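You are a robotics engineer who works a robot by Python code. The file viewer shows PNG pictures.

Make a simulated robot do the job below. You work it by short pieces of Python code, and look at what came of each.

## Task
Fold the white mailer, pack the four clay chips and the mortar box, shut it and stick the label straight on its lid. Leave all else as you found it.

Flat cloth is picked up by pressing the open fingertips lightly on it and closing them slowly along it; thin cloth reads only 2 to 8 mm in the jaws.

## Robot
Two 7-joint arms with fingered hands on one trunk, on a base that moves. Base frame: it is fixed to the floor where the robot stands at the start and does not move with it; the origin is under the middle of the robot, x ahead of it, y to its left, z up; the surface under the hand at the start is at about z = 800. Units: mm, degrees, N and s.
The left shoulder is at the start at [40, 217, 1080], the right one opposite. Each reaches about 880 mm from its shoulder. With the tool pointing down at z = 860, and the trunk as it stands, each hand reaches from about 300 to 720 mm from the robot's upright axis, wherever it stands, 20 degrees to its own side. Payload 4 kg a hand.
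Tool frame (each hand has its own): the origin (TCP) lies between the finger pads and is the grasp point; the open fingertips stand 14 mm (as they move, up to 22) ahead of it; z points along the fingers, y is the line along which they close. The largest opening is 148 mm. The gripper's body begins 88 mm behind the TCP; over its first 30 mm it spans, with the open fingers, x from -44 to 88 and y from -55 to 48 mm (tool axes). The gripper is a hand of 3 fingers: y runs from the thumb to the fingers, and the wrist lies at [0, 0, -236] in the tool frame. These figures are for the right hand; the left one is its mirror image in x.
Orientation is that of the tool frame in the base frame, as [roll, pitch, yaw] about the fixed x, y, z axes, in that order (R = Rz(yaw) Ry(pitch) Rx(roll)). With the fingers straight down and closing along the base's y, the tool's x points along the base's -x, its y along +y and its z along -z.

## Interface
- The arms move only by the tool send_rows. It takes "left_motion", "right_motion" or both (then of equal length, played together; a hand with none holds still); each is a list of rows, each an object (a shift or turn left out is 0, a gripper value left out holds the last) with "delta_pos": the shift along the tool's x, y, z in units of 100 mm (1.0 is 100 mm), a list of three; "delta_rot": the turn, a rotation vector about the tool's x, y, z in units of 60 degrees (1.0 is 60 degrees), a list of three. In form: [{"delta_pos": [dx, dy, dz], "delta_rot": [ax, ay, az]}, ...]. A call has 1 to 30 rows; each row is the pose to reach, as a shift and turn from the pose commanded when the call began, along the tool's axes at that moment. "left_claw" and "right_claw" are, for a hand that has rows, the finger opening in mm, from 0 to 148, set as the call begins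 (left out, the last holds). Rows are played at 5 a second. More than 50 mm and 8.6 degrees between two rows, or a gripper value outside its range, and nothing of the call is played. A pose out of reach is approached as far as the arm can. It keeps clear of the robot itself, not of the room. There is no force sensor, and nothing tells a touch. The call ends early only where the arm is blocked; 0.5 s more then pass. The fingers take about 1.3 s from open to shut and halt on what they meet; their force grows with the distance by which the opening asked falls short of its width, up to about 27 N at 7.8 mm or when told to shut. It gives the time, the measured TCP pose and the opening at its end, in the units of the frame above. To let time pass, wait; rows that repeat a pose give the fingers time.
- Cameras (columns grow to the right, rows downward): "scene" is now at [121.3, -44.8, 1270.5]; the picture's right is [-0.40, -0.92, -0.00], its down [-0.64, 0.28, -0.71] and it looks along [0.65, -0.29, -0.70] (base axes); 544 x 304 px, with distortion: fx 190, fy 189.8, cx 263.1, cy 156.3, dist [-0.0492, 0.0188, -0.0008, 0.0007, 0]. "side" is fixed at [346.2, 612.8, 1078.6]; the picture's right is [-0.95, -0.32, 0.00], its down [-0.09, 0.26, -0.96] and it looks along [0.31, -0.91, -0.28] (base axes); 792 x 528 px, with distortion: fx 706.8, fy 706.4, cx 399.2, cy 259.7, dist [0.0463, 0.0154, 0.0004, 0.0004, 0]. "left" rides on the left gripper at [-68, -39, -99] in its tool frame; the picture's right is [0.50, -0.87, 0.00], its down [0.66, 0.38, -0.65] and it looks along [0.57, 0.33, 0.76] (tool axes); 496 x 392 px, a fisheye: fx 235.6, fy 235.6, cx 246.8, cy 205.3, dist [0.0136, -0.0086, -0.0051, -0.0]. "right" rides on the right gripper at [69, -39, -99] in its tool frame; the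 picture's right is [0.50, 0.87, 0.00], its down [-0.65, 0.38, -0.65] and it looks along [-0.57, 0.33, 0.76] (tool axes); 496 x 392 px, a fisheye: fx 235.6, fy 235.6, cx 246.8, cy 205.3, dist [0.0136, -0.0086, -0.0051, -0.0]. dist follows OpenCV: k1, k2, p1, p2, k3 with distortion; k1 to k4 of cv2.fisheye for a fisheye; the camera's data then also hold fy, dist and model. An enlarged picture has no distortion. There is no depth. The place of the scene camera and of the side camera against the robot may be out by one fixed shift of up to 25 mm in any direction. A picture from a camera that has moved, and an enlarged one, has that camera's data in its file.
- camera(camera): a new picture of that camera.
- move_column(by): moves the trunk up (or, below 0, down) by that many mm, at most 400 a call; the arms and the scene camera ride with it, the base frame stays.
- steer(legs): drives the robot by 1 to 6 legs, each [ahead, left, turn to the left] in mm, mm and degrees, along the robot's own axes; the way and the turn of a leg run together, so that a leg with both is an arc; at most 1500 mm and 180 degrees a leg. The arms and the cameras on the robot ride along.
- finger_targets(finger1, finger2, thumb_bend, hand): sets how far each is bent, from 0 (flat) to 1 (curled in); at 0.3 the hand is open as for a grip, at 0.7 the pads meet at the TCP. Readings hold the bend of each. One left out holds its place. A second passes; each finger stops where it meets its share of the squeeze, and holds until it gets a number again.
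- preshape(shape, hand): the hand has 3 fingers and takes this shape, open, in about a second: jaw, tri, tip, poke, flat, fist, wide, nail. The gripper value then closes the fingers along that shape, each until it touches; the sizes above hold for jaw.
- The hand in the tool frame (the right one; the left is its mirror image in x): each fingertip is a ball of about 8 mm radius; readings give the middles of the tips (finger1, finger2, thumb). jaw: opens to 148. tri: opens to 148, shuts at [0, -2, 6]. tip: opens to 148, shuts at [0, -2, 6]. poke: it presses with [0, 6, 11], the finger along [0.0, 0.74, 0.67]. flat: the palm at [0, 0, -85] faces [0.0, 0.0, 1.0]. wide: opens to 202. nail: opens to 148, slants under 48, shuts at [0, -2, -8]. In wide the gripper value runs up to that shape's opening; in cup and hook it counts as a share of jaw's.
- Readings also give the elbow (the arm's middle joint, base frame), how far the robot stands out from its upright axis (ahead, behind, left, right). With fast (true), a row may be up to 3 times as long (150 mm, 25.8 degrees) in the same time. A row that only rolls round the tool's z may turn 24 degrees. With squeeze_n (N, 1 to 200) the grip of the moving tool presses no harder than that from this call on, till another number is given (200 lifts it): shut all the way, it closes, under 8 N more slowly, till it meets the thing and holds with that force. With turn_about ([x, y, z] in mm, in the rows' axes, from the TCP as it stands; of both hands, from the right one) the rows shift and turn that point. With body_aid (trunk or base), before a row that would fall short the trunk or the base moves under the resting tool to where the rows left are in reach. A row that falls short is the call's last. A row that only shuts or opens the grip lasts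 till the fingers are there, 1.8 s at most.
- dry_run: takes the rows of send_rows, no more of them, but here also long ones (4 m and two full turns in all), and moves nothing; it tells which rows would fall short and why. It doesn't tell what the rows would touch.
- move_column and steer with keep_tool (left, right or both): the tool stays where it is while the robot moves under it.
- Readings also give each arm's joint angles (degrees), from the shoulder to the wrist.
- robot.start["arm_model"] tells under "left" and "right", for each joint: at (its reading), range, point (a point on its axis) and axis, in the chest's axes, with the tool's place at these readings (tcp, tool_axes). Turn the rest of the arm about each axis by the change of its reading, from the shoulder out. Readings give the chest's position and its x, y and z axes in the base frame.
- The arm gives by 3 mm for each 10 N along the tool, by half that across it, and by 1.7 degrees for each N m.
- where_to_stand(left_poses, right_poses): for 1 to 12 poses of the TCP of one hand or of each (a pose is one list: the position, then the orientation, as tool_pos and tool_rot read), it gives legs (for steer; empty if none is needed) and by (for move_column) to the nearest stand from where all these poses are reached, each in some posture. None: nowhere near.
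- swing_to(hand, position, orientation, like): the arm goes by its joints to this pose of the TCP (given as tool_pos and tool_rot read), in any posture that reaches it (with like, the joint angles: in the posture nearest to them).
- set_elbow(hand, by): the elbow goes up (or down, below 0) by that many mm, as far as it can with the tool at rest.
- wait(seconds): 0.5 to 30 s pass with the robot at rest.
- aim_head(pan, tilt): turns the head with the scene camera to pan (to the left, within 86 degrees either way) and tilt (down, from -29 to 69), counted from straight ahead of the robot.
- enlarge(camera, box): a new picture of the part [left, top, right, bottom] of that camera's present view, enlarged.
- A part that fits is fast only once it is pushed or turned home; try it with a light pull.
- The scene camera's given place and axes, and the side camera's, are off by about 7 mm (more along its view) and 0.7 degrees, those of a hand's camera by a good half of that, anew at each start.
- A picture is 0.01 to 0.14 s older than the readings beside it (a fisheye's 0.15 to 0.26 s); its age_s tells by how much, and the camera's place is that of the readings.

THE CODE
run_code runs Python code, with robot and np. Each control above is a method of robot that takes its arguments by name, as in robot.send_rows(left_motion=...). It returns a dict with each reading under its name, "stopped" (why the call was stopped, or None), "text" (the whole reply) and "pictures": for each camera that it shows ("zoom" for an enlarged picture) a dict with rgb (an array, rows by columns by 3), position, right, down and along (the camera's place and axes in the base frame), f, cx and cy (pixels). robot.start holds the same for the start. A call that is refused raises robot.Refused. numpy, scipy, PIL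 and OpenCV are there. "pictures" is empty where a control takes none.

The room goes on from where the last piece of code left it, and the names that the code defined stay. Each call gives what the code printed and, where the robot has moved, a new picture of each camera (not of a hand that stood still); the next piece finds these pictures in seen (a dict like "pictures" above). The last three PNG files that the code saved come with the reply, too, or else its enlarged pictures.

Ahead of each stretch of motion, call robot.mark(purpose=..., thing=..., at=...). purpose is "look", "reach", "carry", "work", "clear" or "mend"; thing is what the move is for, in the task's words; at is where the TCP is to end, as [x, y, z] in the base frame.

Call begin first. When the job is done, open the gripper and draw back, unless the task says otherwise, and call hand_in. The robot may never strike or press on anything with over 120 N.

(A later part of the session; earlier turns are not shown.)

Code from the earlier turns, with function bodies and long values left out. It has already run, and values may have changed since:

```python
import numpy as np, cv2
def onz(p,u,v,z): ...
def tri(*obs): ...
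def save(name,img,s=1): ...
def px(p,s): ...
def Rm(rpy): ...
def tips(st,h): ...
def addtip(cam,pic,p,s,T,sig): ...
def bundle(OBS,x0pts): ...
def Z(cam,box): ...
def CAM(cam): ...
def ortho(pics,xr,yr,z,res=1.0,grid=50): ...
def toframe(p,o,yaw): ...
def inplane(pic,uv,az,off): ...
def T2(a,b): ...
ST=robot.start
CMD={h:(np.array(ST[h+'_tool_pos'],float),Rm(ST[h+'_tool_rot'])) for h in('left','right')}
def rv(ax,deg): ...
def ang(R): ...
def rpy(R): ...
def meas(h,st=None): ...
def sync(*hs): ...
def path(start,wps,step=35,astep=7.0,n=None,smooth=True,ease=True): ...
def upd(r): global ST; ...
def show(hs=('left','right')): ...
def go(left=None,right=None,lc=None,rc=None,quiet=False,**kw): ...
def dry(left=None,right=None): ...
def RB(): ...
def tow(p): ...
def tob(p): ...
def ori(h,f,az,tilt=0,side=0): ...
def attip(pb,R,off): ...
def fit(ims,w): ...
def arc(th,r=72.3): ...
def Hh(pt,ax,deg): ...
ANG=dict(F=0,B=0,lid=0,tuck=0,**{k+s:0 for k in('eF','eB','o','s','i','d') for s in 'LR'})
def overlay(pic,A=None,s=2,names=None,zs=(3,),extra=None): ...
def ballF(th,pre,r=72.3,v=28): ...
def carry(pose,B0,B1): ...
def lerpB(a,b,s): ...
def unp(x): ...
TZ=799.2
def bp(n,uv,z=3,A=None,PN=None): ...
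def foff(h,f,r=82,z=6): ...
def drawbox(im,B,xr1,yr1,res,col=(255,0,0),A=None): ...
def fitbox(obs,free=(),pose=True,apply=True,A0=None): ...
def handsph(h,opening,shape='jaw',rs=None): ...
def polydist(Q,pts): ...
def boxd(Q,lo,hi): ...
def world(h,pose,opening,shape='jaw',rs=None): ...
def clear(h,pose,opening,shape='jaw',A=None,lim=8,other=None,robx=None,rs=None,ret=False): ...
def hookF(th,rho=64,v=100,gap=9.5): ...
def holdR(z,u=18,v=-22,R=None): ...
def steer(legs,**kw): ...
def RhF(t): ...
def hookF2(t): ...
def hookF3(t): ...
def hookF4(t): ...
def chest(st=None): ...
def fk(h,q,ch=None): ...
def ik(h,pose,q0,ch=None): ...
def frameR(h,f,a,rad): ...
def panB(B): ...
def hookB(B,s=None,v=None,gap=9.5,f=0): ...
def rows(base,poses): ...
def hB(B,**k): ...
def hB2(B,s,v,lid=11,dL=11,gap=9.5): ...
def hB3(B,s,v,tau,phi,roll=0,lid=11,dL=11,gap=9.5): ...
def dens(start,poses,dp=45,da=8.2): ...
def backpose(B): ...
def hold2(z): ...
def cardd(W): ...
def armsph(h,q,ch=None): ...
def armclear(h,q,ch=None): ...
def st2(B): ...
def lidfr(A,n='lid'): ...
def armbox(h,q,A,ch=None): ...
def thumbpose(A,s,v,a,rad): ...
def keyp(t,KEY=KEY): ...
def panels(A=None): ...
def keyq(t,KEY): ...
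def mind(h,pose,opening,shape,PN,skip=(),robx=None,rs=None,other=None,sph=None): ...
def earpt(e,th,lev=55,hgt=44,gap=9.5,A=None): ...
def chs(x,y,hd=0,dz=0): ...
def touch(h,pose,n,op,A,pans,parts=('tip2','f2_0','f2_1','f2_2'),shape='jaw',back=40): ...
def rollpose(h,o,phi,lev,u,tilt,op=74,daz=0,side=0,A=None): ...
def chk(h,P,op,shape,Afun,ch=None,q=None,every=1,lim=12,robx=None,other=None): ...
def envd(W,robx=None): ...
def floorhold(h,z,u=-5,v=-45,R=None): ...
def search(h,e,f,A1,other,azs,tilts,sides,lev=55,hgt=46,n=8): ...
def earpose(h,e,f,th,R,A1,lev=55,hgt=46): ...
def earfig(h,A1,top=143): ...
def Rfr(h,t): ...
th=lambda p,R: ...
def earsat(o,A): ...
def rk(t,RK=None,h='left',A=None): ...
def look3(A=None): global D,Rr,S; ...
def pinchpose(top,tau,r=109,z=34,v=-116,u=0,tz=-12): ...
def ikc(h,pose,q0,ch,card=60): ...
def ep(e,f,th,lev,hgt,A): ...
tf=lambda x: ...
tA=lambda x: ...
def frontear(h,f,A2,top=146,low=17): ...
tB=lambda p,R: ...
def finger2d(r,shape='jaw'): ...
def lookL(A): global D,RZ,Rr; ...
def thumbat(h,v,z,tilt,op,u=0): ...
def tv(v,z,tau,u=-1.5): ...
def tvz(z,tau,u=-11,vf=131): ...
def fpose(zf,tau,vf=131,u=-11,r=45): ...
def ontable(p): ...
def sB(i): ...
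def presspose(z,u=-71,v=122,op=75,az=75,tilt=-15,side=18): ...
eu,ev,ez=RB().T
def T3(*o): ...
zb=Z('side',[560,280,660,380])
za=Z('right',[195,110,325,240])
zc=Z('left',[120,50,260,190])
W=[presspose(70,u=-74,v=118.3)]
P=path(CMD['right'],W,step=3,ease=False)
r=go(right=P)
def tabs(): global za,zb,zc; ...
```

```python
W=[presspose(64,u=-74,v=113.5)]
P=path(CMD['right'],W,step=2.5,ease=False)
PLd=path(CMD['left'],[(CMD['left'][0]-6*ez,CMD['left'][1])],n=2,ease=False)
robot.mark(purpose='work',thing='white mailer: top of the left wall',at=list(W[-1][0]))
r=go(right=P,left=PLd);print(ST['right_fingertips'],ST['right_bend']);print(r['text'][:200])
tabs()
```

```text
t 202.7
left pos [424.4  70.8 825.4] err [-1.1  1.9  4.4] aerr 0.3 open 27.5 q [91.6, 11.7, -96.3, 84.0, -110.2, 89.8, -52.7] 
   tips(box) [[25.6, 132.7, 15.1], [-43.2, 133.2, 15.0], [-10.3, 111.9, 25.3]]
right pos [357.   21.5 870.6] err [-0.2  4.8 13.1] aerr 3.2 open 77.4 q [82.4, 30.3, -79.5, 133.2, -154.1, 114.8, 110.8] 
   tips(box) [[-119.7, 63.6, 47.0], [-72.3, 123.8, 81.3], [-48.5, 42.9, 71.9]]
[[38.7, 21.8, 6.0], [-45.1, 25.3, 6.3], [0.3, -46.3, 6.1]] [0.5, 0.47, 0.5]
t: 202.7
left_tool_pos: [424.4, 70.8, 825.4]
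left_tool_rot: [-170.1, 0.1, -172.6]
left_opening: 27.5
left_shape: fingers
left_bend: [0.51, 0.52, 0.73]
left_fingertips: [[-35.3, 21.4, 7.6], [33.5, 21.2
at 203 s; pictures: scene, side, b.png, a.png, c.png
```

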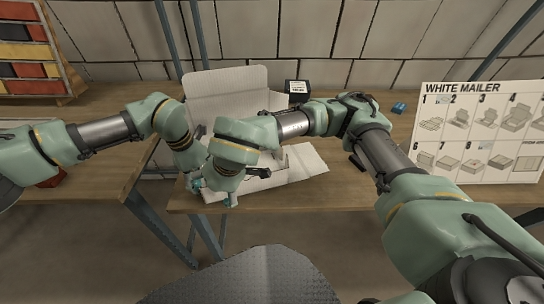

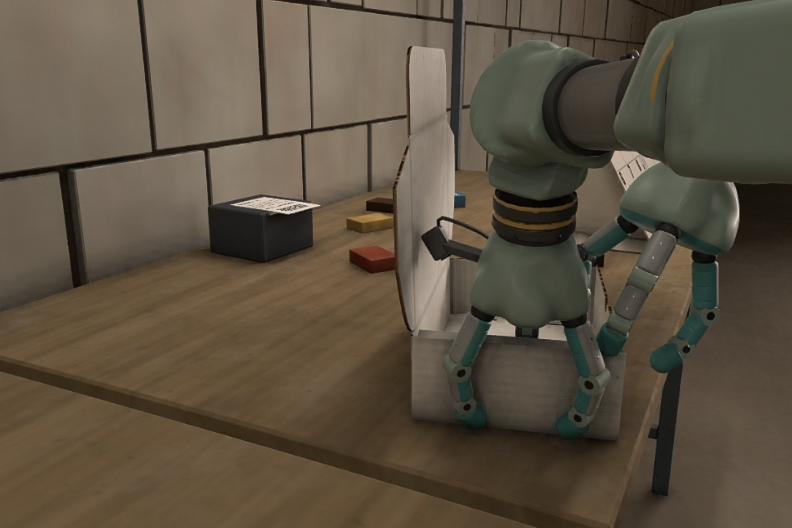

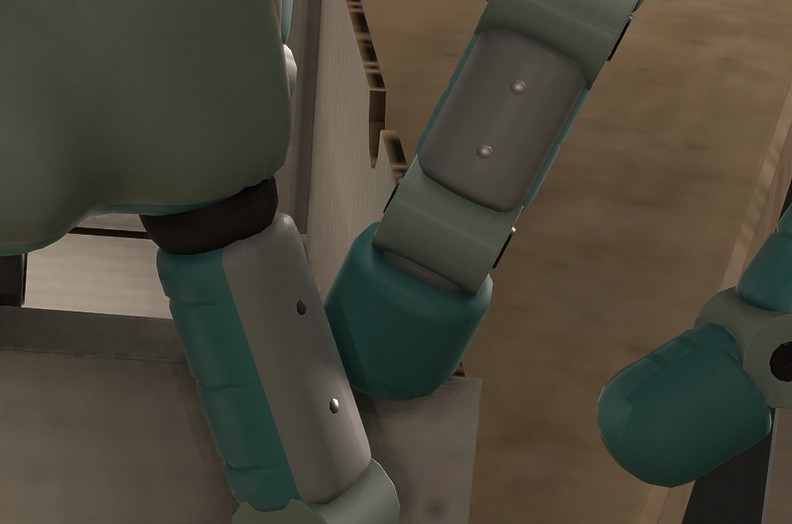

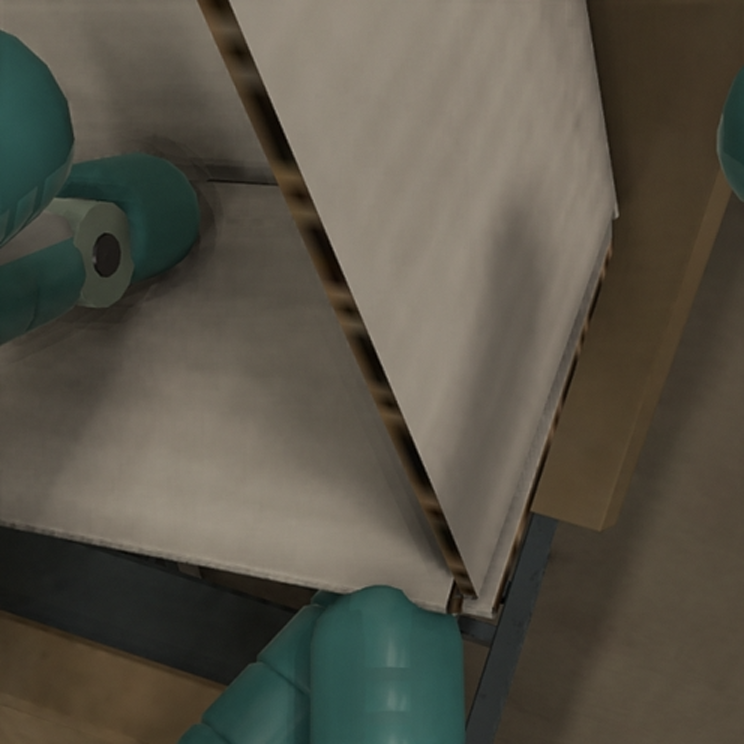

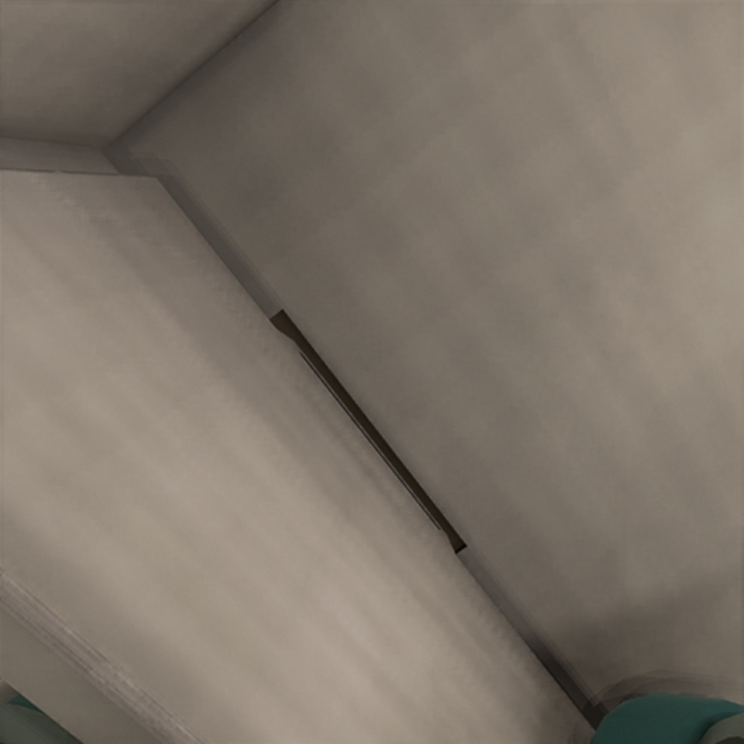

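```python
zb=Z('side',[395,310,455,360]);save('b.png',zb)
za=Z('left',[20,75,90,145]);save('a.png',za,1.5)
zc=Z('left',[155,95,225,165]);save('c.png',zc,1.5)
```

```text
at 203 s; pictures: b.png, a.png, c.png
```

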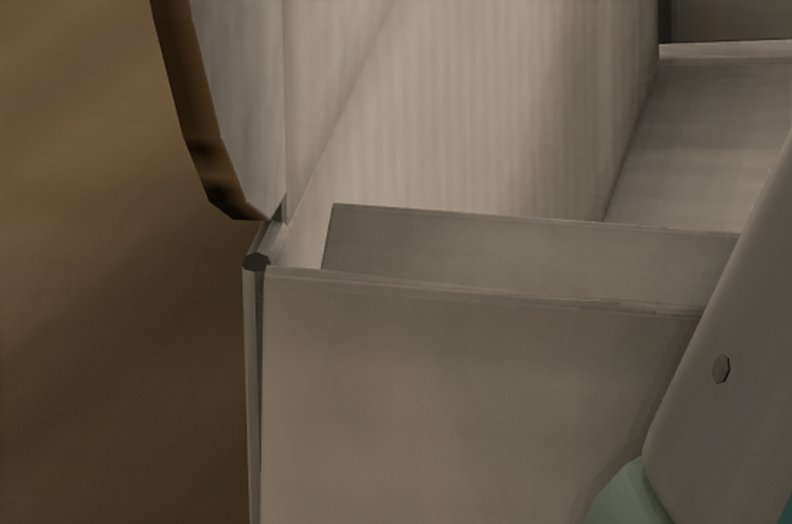

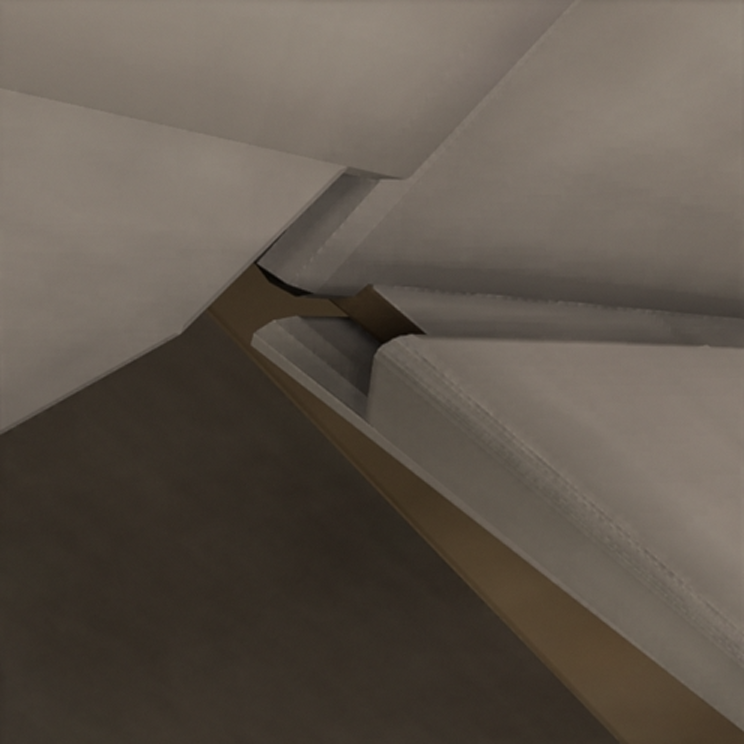

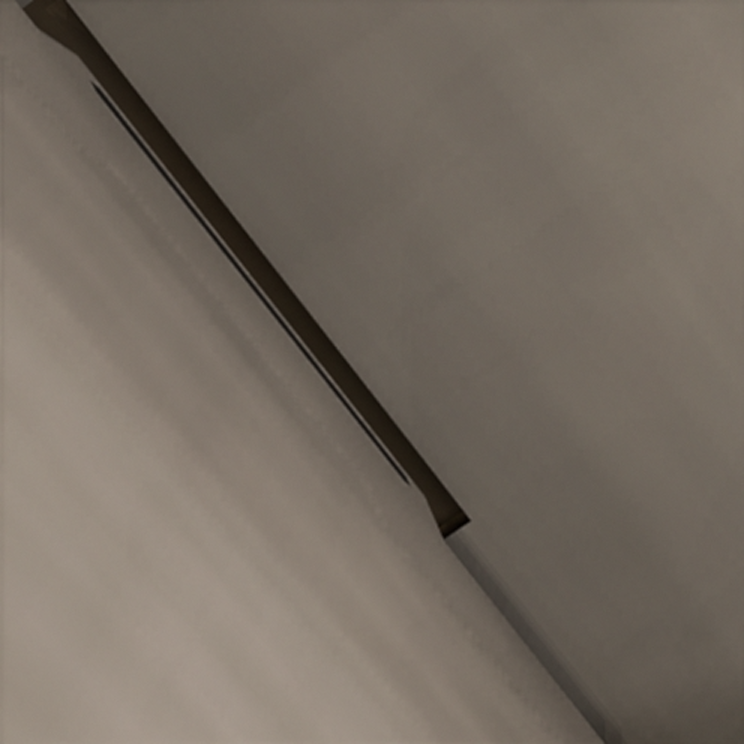

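```python
W=[presspose(80,u=-74,v=117),presspose(91,u=-73,v=116)]
P=path(CMD['right'],W,step=8,ease=False)
robot.mark(purpose='mend',thing='white mailer: top of the left wall',at=list(W[-1][0]))
r=go(right=P);print(ST['right_fingertips'],ST['right_bend']);show(['left'])
za=Z('right',[215,185,305,275]);save('a.png',overlay(za,ANG,s=1.5,names=['sL'],zs=(0,),extra=tips(ST,'right')))
zb=Z('side',[560,280,660,380]);save('b.png',overlay(zb,ANG,s=1,names=['sL'],zs=(0,),extra=tips(ST,'right')))
zc=Z('left',[250,280,360,390]);save('c.png',overlay(zc,ANG,s=1.5,names=['sL'],zs=(0,),extra=tips(ST,'right')))
```

```text
t 204.2
right pos [357.6  18.9 886.1] err [-0.3 -0.4  1.6] aerr 0.1 open 71.8 q [85.6, 28.8, -79.1, 131.5, -150.3, 117.9, 109.2] 
   tips(box) [[-120.2, 60.1, 63.9], [-74.7, 110.6, 91.2], [-48.5, 40.1, 87.9]]
[[38.7, 21.8, 6.0], [-34.5, 20.5, 6.0], [0.3, -46.3, 6.1]] [0.5, 0.53, 0.5]
left pos [424.   68.1 823.1] err [-1.5 -0.8  2.1] aerr 0.4 open 27.7 q [91.6, 11.7, -96.2, 84.4, -110.2, 89.9, -52.4] 
   tips(box) [[24.8, 130.1, 12.7], [-44.3, 129.1, 12.2], [-11.1, 109.3, 23.0]]
at 204 s; pictures: scene, right, side, a.png, b.png, c.png
```

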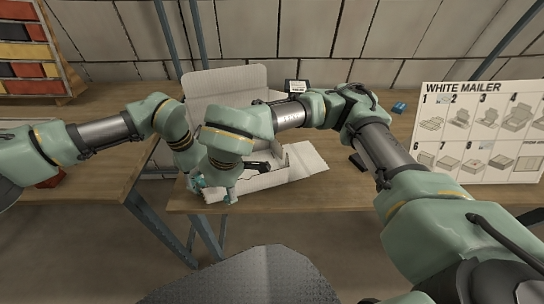

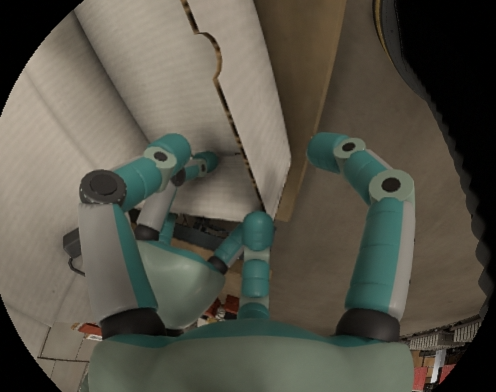

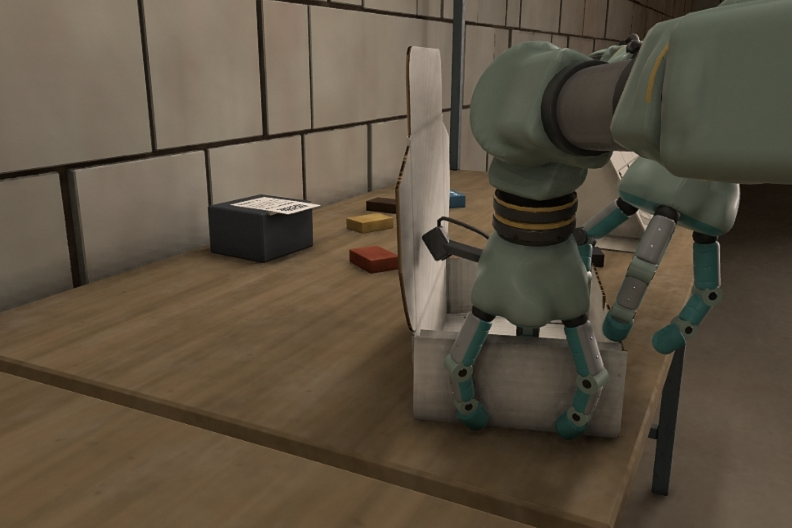

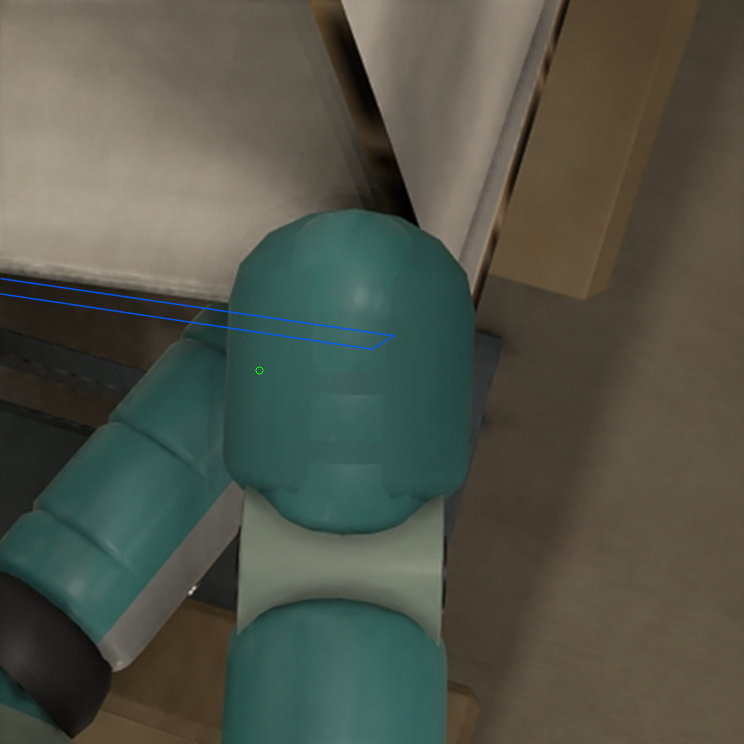

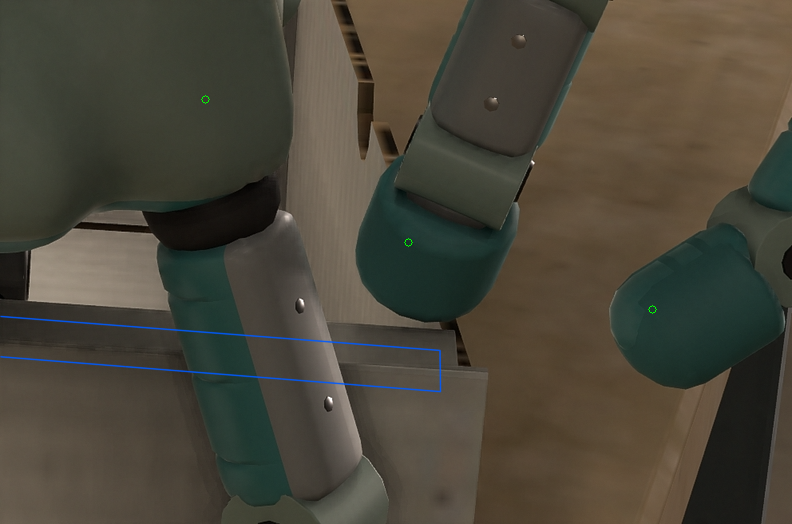

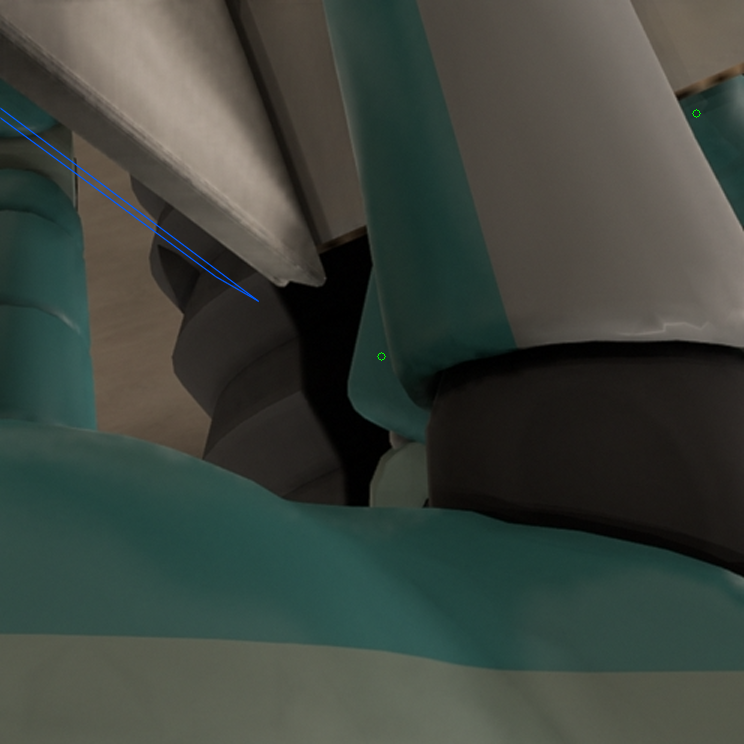

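```python
for nm,o in [('ridge bc',[(zc,1.5,(324,285)),(zb,1,(455,330))]),('outer top bc',[(zc,1.5,(284,285)),(zb,1,(487,371))]),
             ('tip ab',[(za,1.5,(350,292)),(zb,1,(431,253))])]:
    X,r=T3(*o);print(nm,tob(X).round(1),np.round(r,1))
Rr=CAM('right');save('c.png',overlay(Rr,ANG,s=2,names=['sL'],extra=tips(ST,'right')),1)
print(Rr.get('age_s'),seen['right'].get('age_s'))
```

```text
ridge bc [-81.9 115.7  79.8] [0. 0.]
outer top bc [-86.1 122.   76.4] [0.2 0.2]
tip ab [-81.  103.7  86.5] [2.1 2.1]
0.189 0.189
at 204 s; pictures: c.png
```

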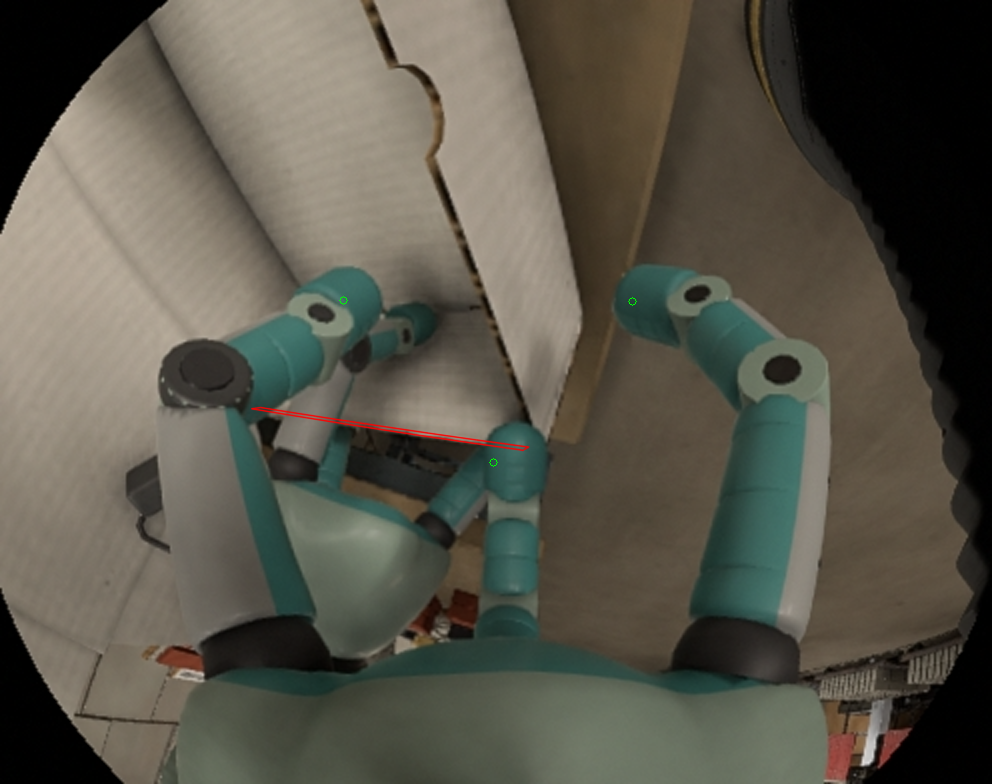

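```python
W=[presspose(97,u=-73,v=113,op=68)]
P=path(CMD['right'],W,n=3,ease=False)
robot.mark(purpose='mend',thing='white mailer: top of the left wall',at=list(W[-1][0]))
r=go(right=P,rc=68);print(ST['right_fingertips'],ST['right_bend']);show(['left'])
za=Z('right',[215,185,305,275]);save('a.png',overlay(za,ANG,s=1.5,names=['sL'],zs=(0,),extra=tips(ST,'right')))
zb=Z('side',[560,280,660,380]);save('b.png',overlay(zb,ANG,s=1,names=['sL'],zs=(0,),extra=tips(ST,'right')))
zc=Z('left',[250,280,360,390]);save('c.png',overlay(zc,ANG,s=1.5,names=['sL'],zs=(0,),extra=tips(ST,'right')))
```

```text
t 205.2
right pos [357.1  20.5 892.1] err [-1.3  0.8  0.7] aerr 0.1 open 68.1 q [86.4, 28.6, -78.6, 131.2, -149.6, 118.4, 109.0] 
   tips(box) [[-117.7, 63.5, 71.1], [-74.5, 113.5, 99.1], [-51.4, 45.7, 92.7]]
[[35.4, 20.9, 6.2], [-36.4, 20.7, 4.6], [-0.4, -41.5, 7.0]] [0.52, 0.52, 0.52]
left pos [424.   68.2 823.1] err [-1.5 -0.7  2.1] aerr 0.4 open 27.4 q [91.6, 11.7, -96.2, 84.4, -110.1, 89.9, -52.4] 
   tips(box) [[24.8, 130.2, 12.7], [-44.2, 129.2, 12.2], [-11.1, 109.4, 23.0]]
at 205 s; pictures: scene, right, side, a.png, b.png, c.png
```

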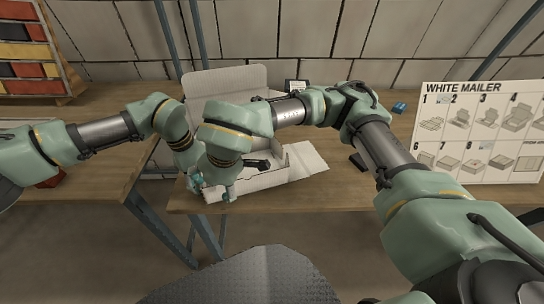

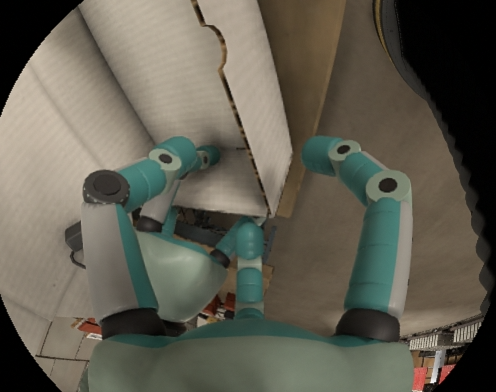

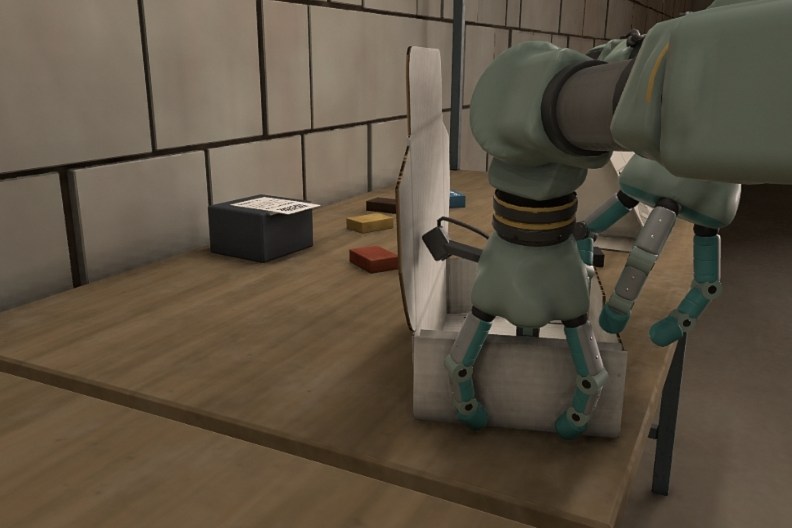

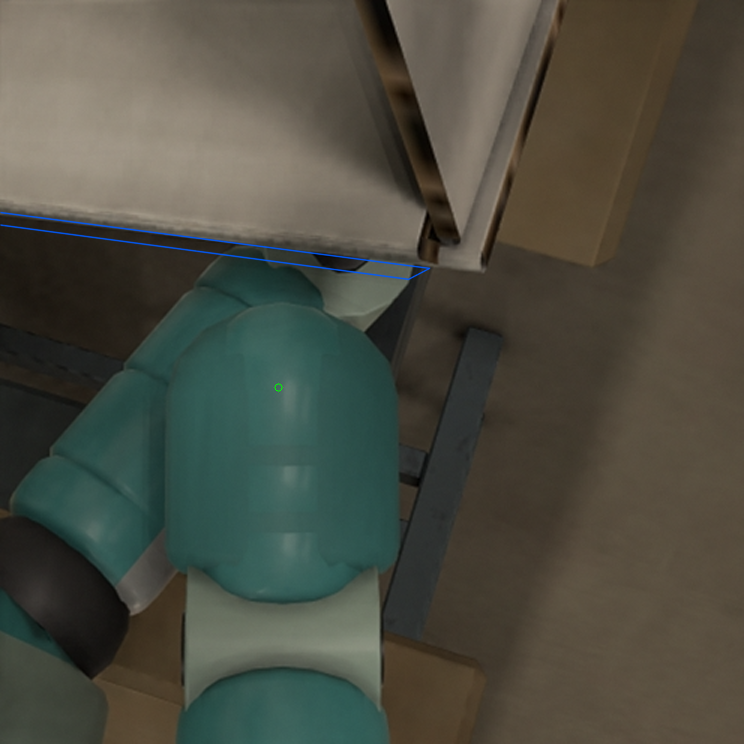

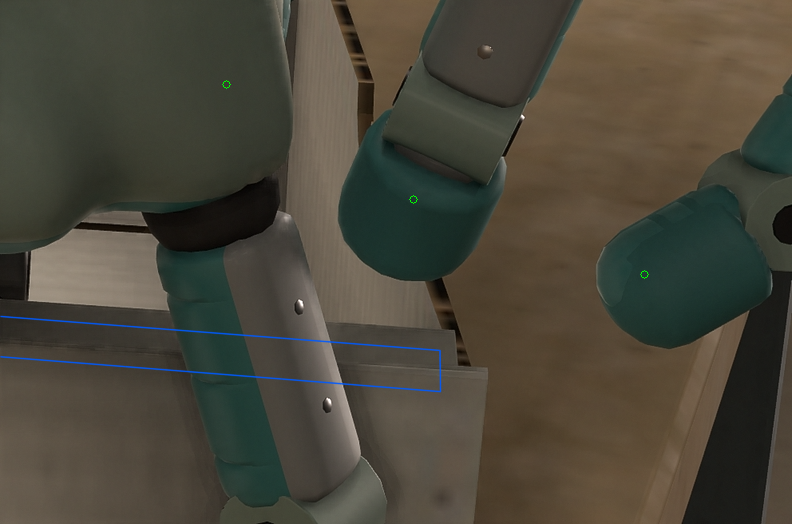

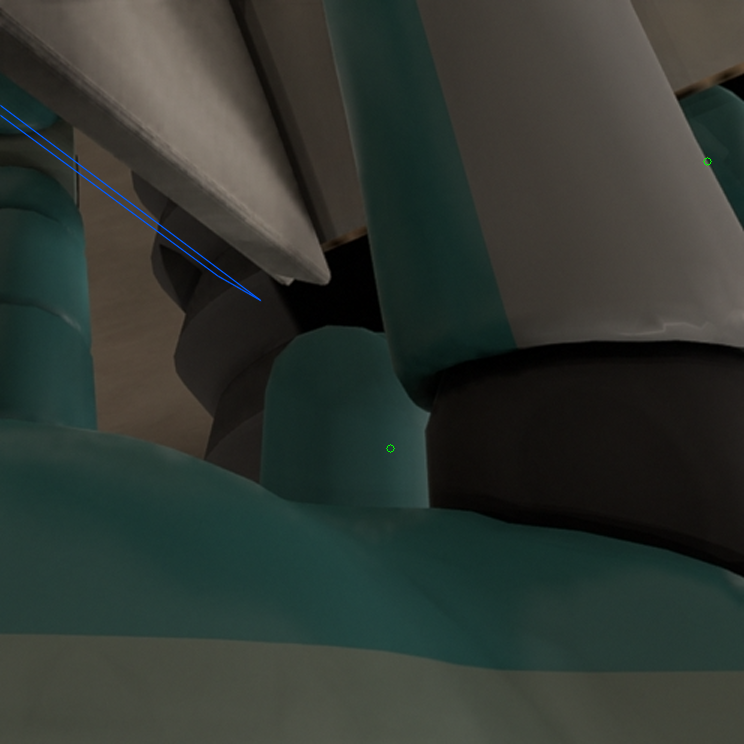

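```python
for nm,o in [('ridge ab',[(za,1.5,(424,261)),(zb,1,(455,330))]),('ridge bc',[(zc,1.5,(328,282)),(zb,1,(455,330))]),('outer top ab',[(za,1.5,(485,270)),(zb,1,(487,369))]),
             ('tip ab',[(za,1.5,(283,386)),(zb,1,(413,213))]),('tip bc',[(zc,1.5,(345,405)),(zb,1,(413,213))])]:
    X,r=T3(*o);print(nm,tob(X).round(1),np.round(r,1))
```

```text
ridge ab [-81.6 118.7  80.9] [0.1 0.1]
ridge bc [-81.9 115.4  79.7] [0. 0.]
outer top ab [-85.8 124.3  77.5] [0.1 0.1]
tip ab [-74.1 115.6  97.8] [0.2 0.2]
tip bc [-73.8 115.9  96.1] [1.7 1.7]
at 205 s; pictures: none, as the robot has not moved
```

```python
W=[presspose(z,u=-73,v=v,op=68) for z,v in[(91,114.2),(86,114),(81,113.5),(77,112.7),(73,111.8),(70,111)]]
robot.mark(purpose='work',thing='white mailer: top of the left wall',at=list(W[-1][0]))
r=go(right=W);print(ST['right_fingertips'],ST['right_bend']);show(['left']);print(r['text'][:100])
tabs()
```

```text
t 206.9
right pos [356.6  20.9 875.5] err [-2.1  3.1 11.1] aerr 2.1 open 71.0 q [83.2, 29.9, -79.4, 132.5, -152.9, 115.6, 110.0] 
   tips(box) [[-117.7, 64.3, 53.7], [-72.1, 119.4, 84.9], [-51.6, 46.4, 75.7]]
[[35.4, 20.9, 6.2], [-42.6, 22.1, 6.0], [-0.4, -41.5, 7.0]] [0.52, 0.49, 0.52]
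left pos [423.7  68.3 823.1] err [-1.8 -0.6  2.1] aerr 0.4 open 28.0 q [91.5, 11.7, -96.3, 84.0, -110.1, 89.8, -52.7] 
   tips(box) [[25.2, 131.1, 12.4], [-44.5, 129.3, 12.1], [-11.4, 109.5, 23.0]]
t: 206.9
left_tool_pos: [423.7, 68.3, 823.1]
left_tool_rot: [-170.3, -0.1, -172.6]
left_opening: 28.
at 207 s; pictures: scene, right, side, b.png, a.png, c.png
```

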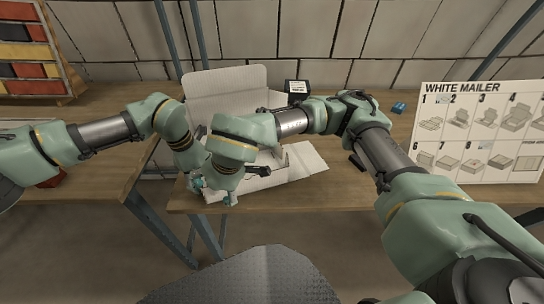

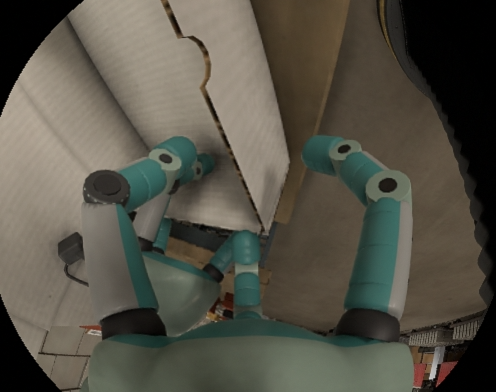

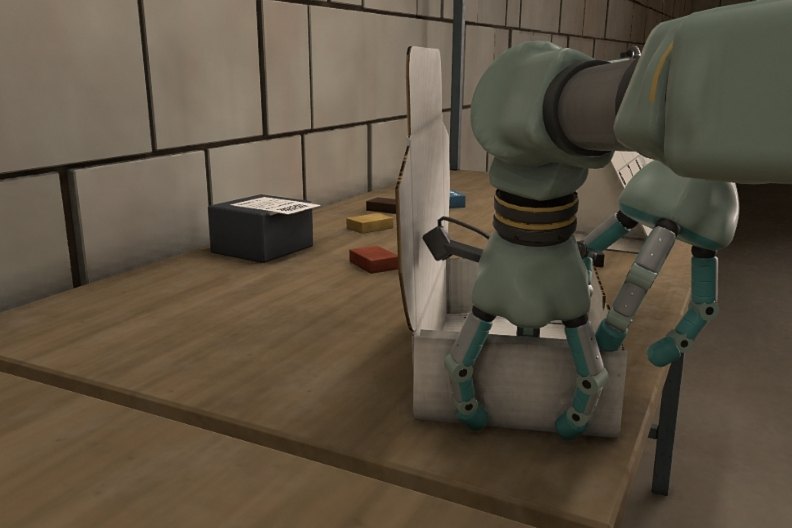

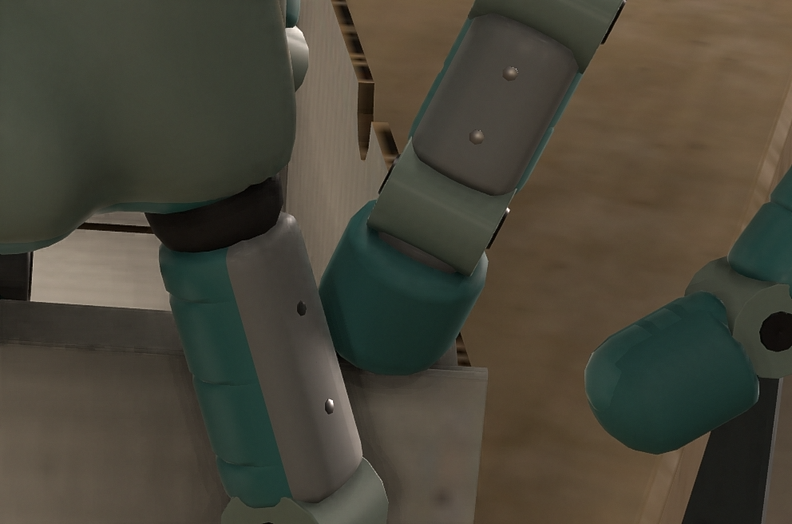

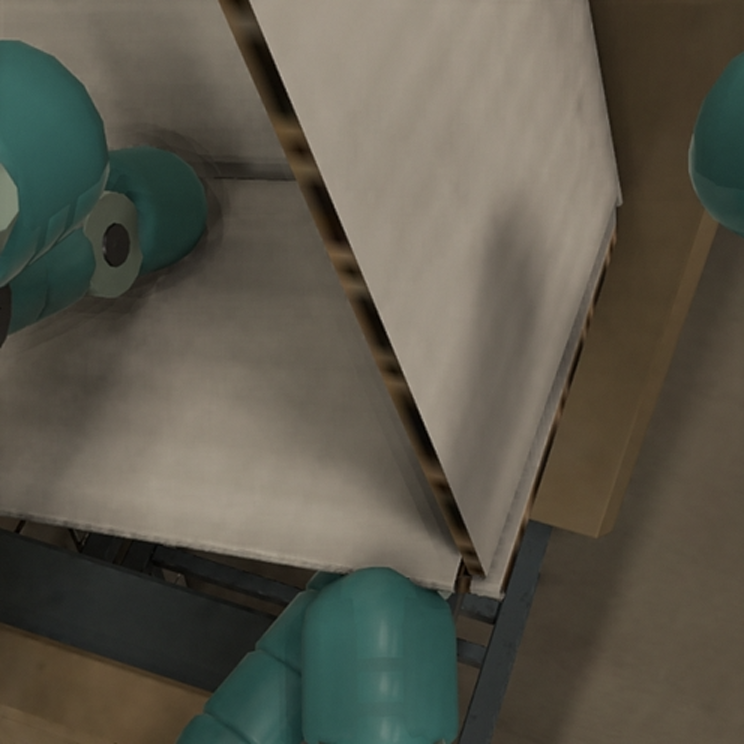

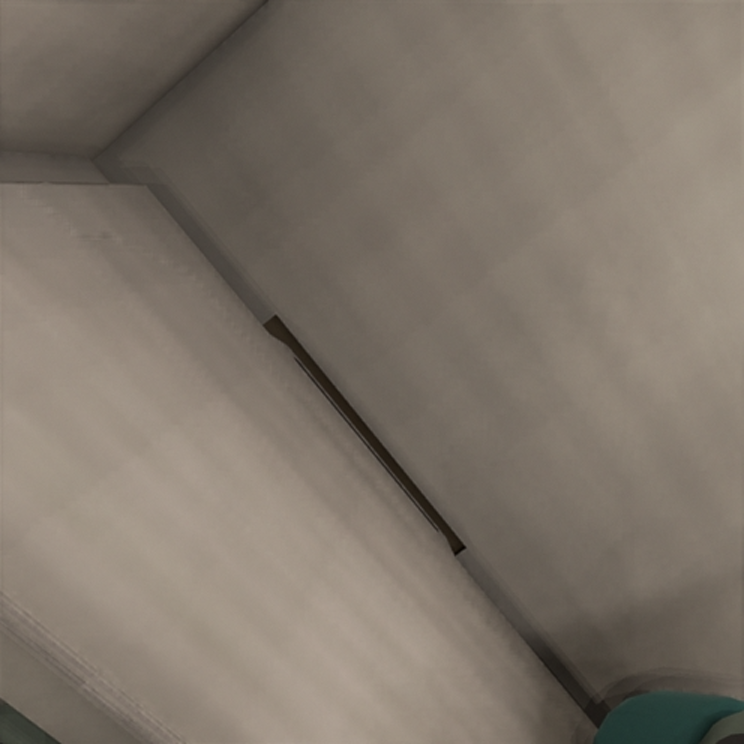

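```python
print(r['text'])
print([ (n,panels()[n][1].tolist()) for n in panels() if n.startswith('slot')])
za=Z('right',[205,145,245,185]);save('a.png',za,1.5)
zb=Z('left',[160,100,200,140]);save('b.png',zb,1.5)
zc=Z('left',[185,130,225,170]);save('c.png',zc,1.5)
print(tob(za['position']),tob(zb['position']))
```

```text
t: 206.9
left_tool_pos: [423.7, 68.3, 823.1]
left_tool_rot: [-170.3, -0.1, -172.6]
left_opening: 28.0
left_shape: fingers
left_bend: [0.51, 0.53, 0.73]
left_fingertips: [[-36.0, 22.2, 7.8], [33.7, 19.8, 8.6], [0.4, -1.2, 1.1]]
left_joint angles: [91.5, 11.7, -96.3, 84.0, -110.1, 89.8, -52.7]
left_elbow: [241.5, 323.9, 1087.9]
right_tool_pos: [356.6, 20.9, 875.5]
right_tool_rot: [-171.5, 23.6, -122.6]
right_opening: 71.0
right_shape: jaw
right_bend: [0.52, 0.49, 0.52]
right_fingertips: [[35.4, 20.9, 6.2], [-42.6, 22.1, 6.0], [-0.4, -41.5, 7.0]]
right_joint angles: [83.2, 29.9, -79.4, 132.5, -152.9, 115.6, 110.0]
right_elbow: [373.8, -297.1, 1044.2]
right joints allow a turn about the tool's z of: [70.0, -340.0]
trunk travel left (down, up): [-250.0, 255.0]
robot x, y, heading: [-80.2, -33.5, 15.0]
stands out: [606.0, 276.0, 326.0, 439.0]
chest position: [-77.3, -31.7, 1077.9]
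chest axes: [[0.966, 0.2586, -0.0025], [-0.2586, 0.966, 0.0003], [0.0025, 0.0003, 1.0]]
head pan, tilt: [-23.7, 44.4]
[('slotL0', [[26.0, 116.0], [59.5, 116.0], [59.5, 120.5], [26.0, 120.5]]), ('slotL1', [[-59.5, 116.0], [-26.0, 116.0], [-26.0, 120.5], [-59.5, 120.5]]), ('slotR0', [[26.0, -116.0], [59.5, -116.0], [59.5, -120.5], [26.0, -120.5]]), ('slotR1', [[-59.5, -116.0], [-26.0, -116.0], [-26.0, -120.5], [-59.5, -120.5]])]
[-135.2  -24.9  149. ] [ 55.6  84.6 128.3]
at 207 s; pictures: a.png, b.png, c.png
```

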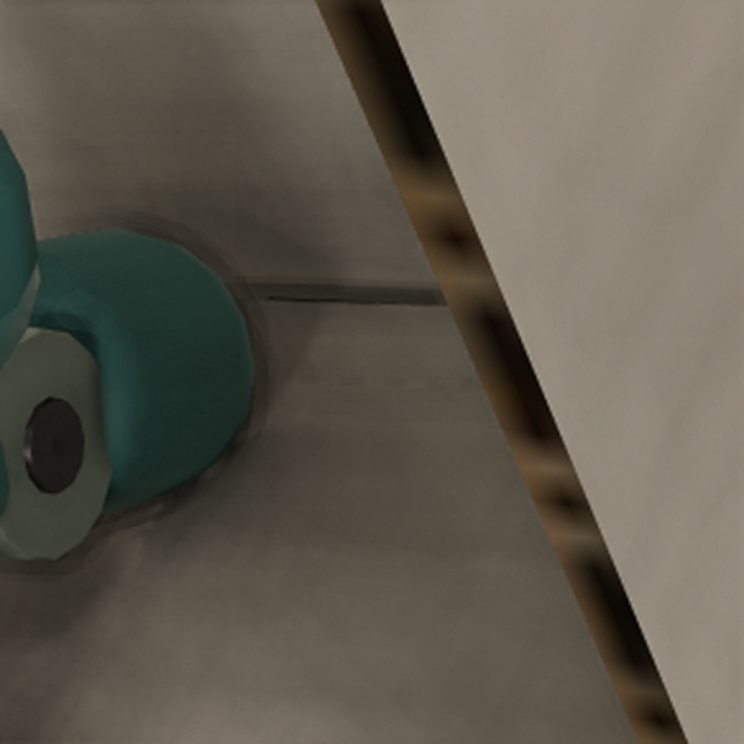

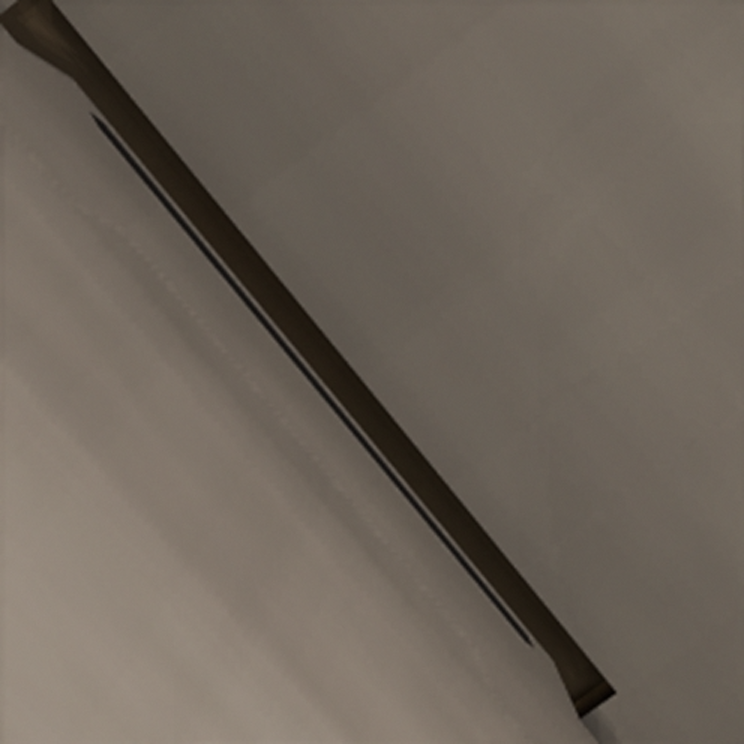

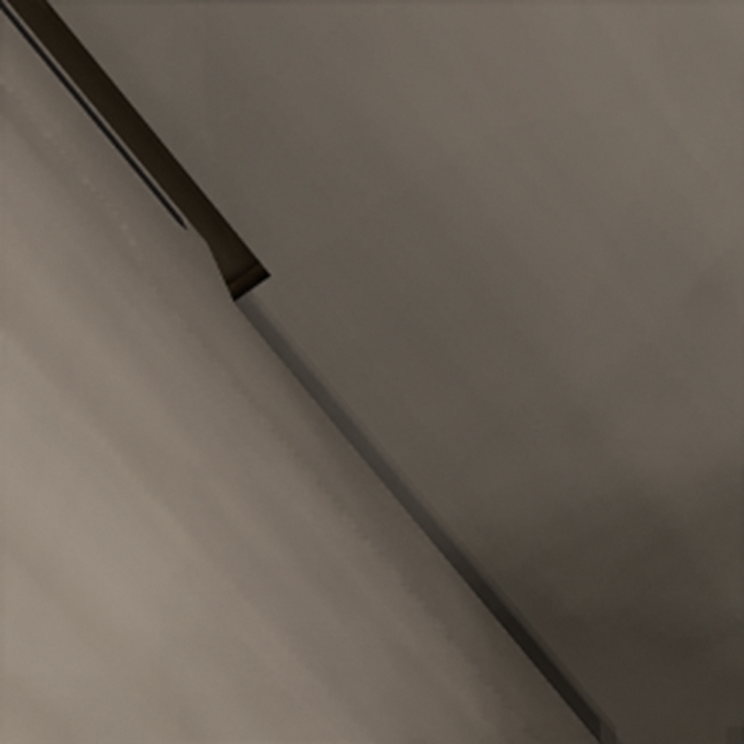

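```python
for p in [(267,298),(440,301),(440,305),(440,288)]: print('za',p,tob(onz(za,*px(p,1.5),TZ+3)).round(1))
for p in [(615,692),(582,716),(52,0),(0,22),(553,658),(76,78),(532,645),(93,114)]: print('zb',p,tob(onz(zb,*px(p,1.5),TZ+3)).round(1))
S=Z('scene',[170,150,270,220]);save('a.png',S,1.5)
zb2=Z('side',[395,300,645,450]);save('b.png',zb2,1.5)
```

```text
za (267, 298) [ -9.8 122.2   3. ]
za (440, 301) [-26.5 121.5   3. ]
za (440, 305) [-26.4 122.    3. ]
za (440, 288) [-27.  120.1   3. ]
zb (615, 692) [ 22.1 115.9   3. ]
zb (582, 716) [ 22.1 117.8   3. ]
zb (52, 0) [ 55.5 116.5   3. ]
zb (0, 22) [ 56.  118.6   3. ]
zb (553, 658) [ 24.9 117.2   3. ]
zb (76, 78) [ 53.1 117.6   3. ]
zb (532, 645) [ 25.9 117.6   3. ]
zb (93, 114) [ 51.8 118.    3. ]
at 207 s; pictures: a.png, b.png
```

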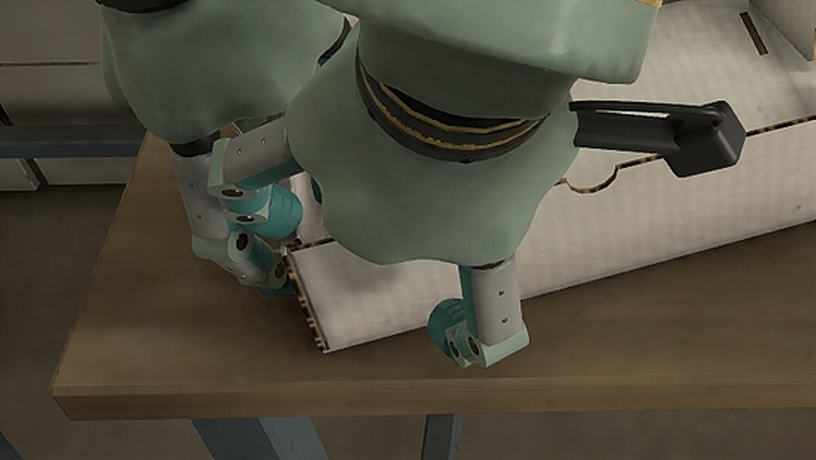

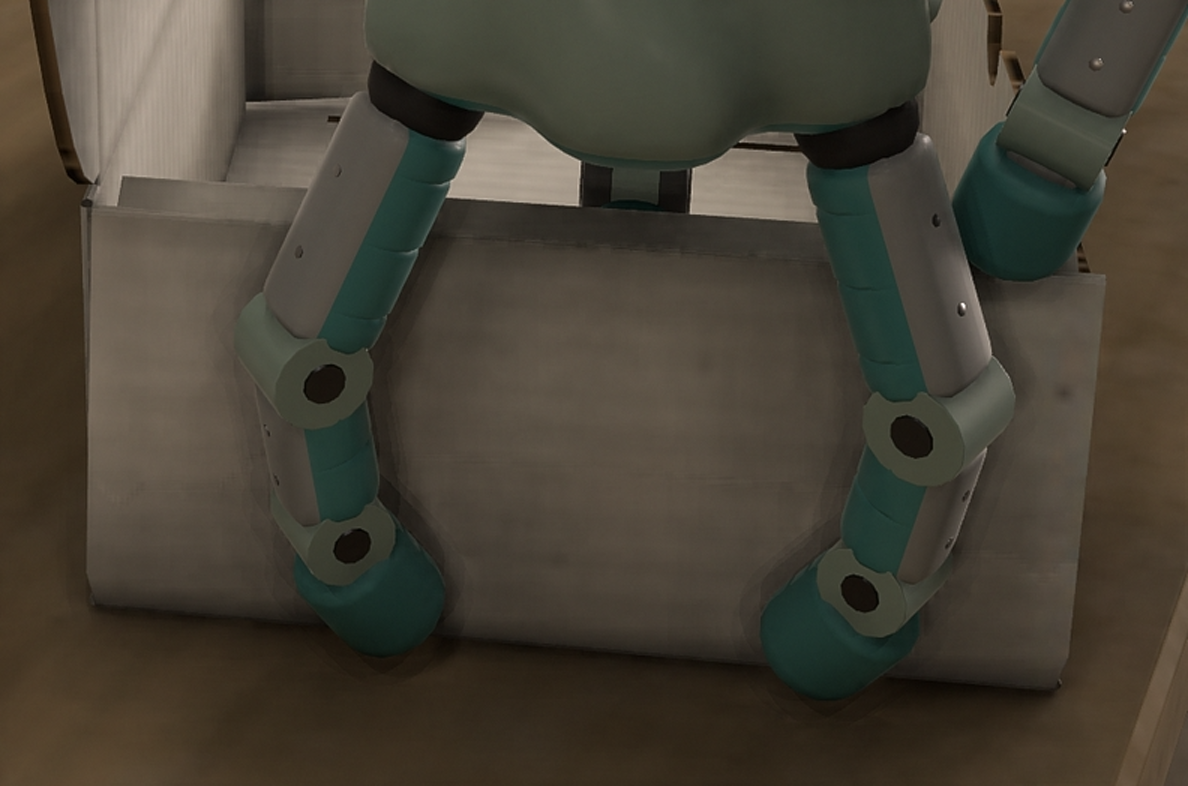

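```python
robot.mark(purpose='work',thing='white mailer: left inner wall',at=list(CMD['left'][0]))
r=upd(robot.finger_targets(thumb_bend=0.70,hand='left'))
print(ST['left_bend'],ST['left_fingertips'],ST['right_fingertips']);show()
tabs()
```

```text
[0.53, 0.55, 0.7] [[-31.8, 19.1, 10.1], [30.3, 17.5, 9.1], [0.5, -9.0, 6.3]] [[35.4, 20.9, 6.2], [-39.4, 21.9, 6.1], [-0.4, -41.5, 7.0]]
left pos [422.5  72.3 821.8] err [-3.   3.4  0.8] aerr 0.3 open 27.9 q [91.4, 11.9, -96.3, 84.2, -110.3, 89.7, -52.6] 
   tips(box) [[20.4, 131.8, 9.3], [-41.8, 131.0, 10.7], [-12.2, 105.1, 17.9]]
right pos [357.7  23.1 876.7] err [-1.   5.3 12.3] aerr 2.6 open 69.3 q [83.2, 30.0, -79.2, 132.5, -153.0, 115.4, 110.1] 
   tips(box) [[-116.2, 66.6, 54.6], [-72.4, 119.0, 85.1], [-50.3, 48.4, 77.0]]
at 208 s; pictures: scene, side, b.png, a.png, c.png
```

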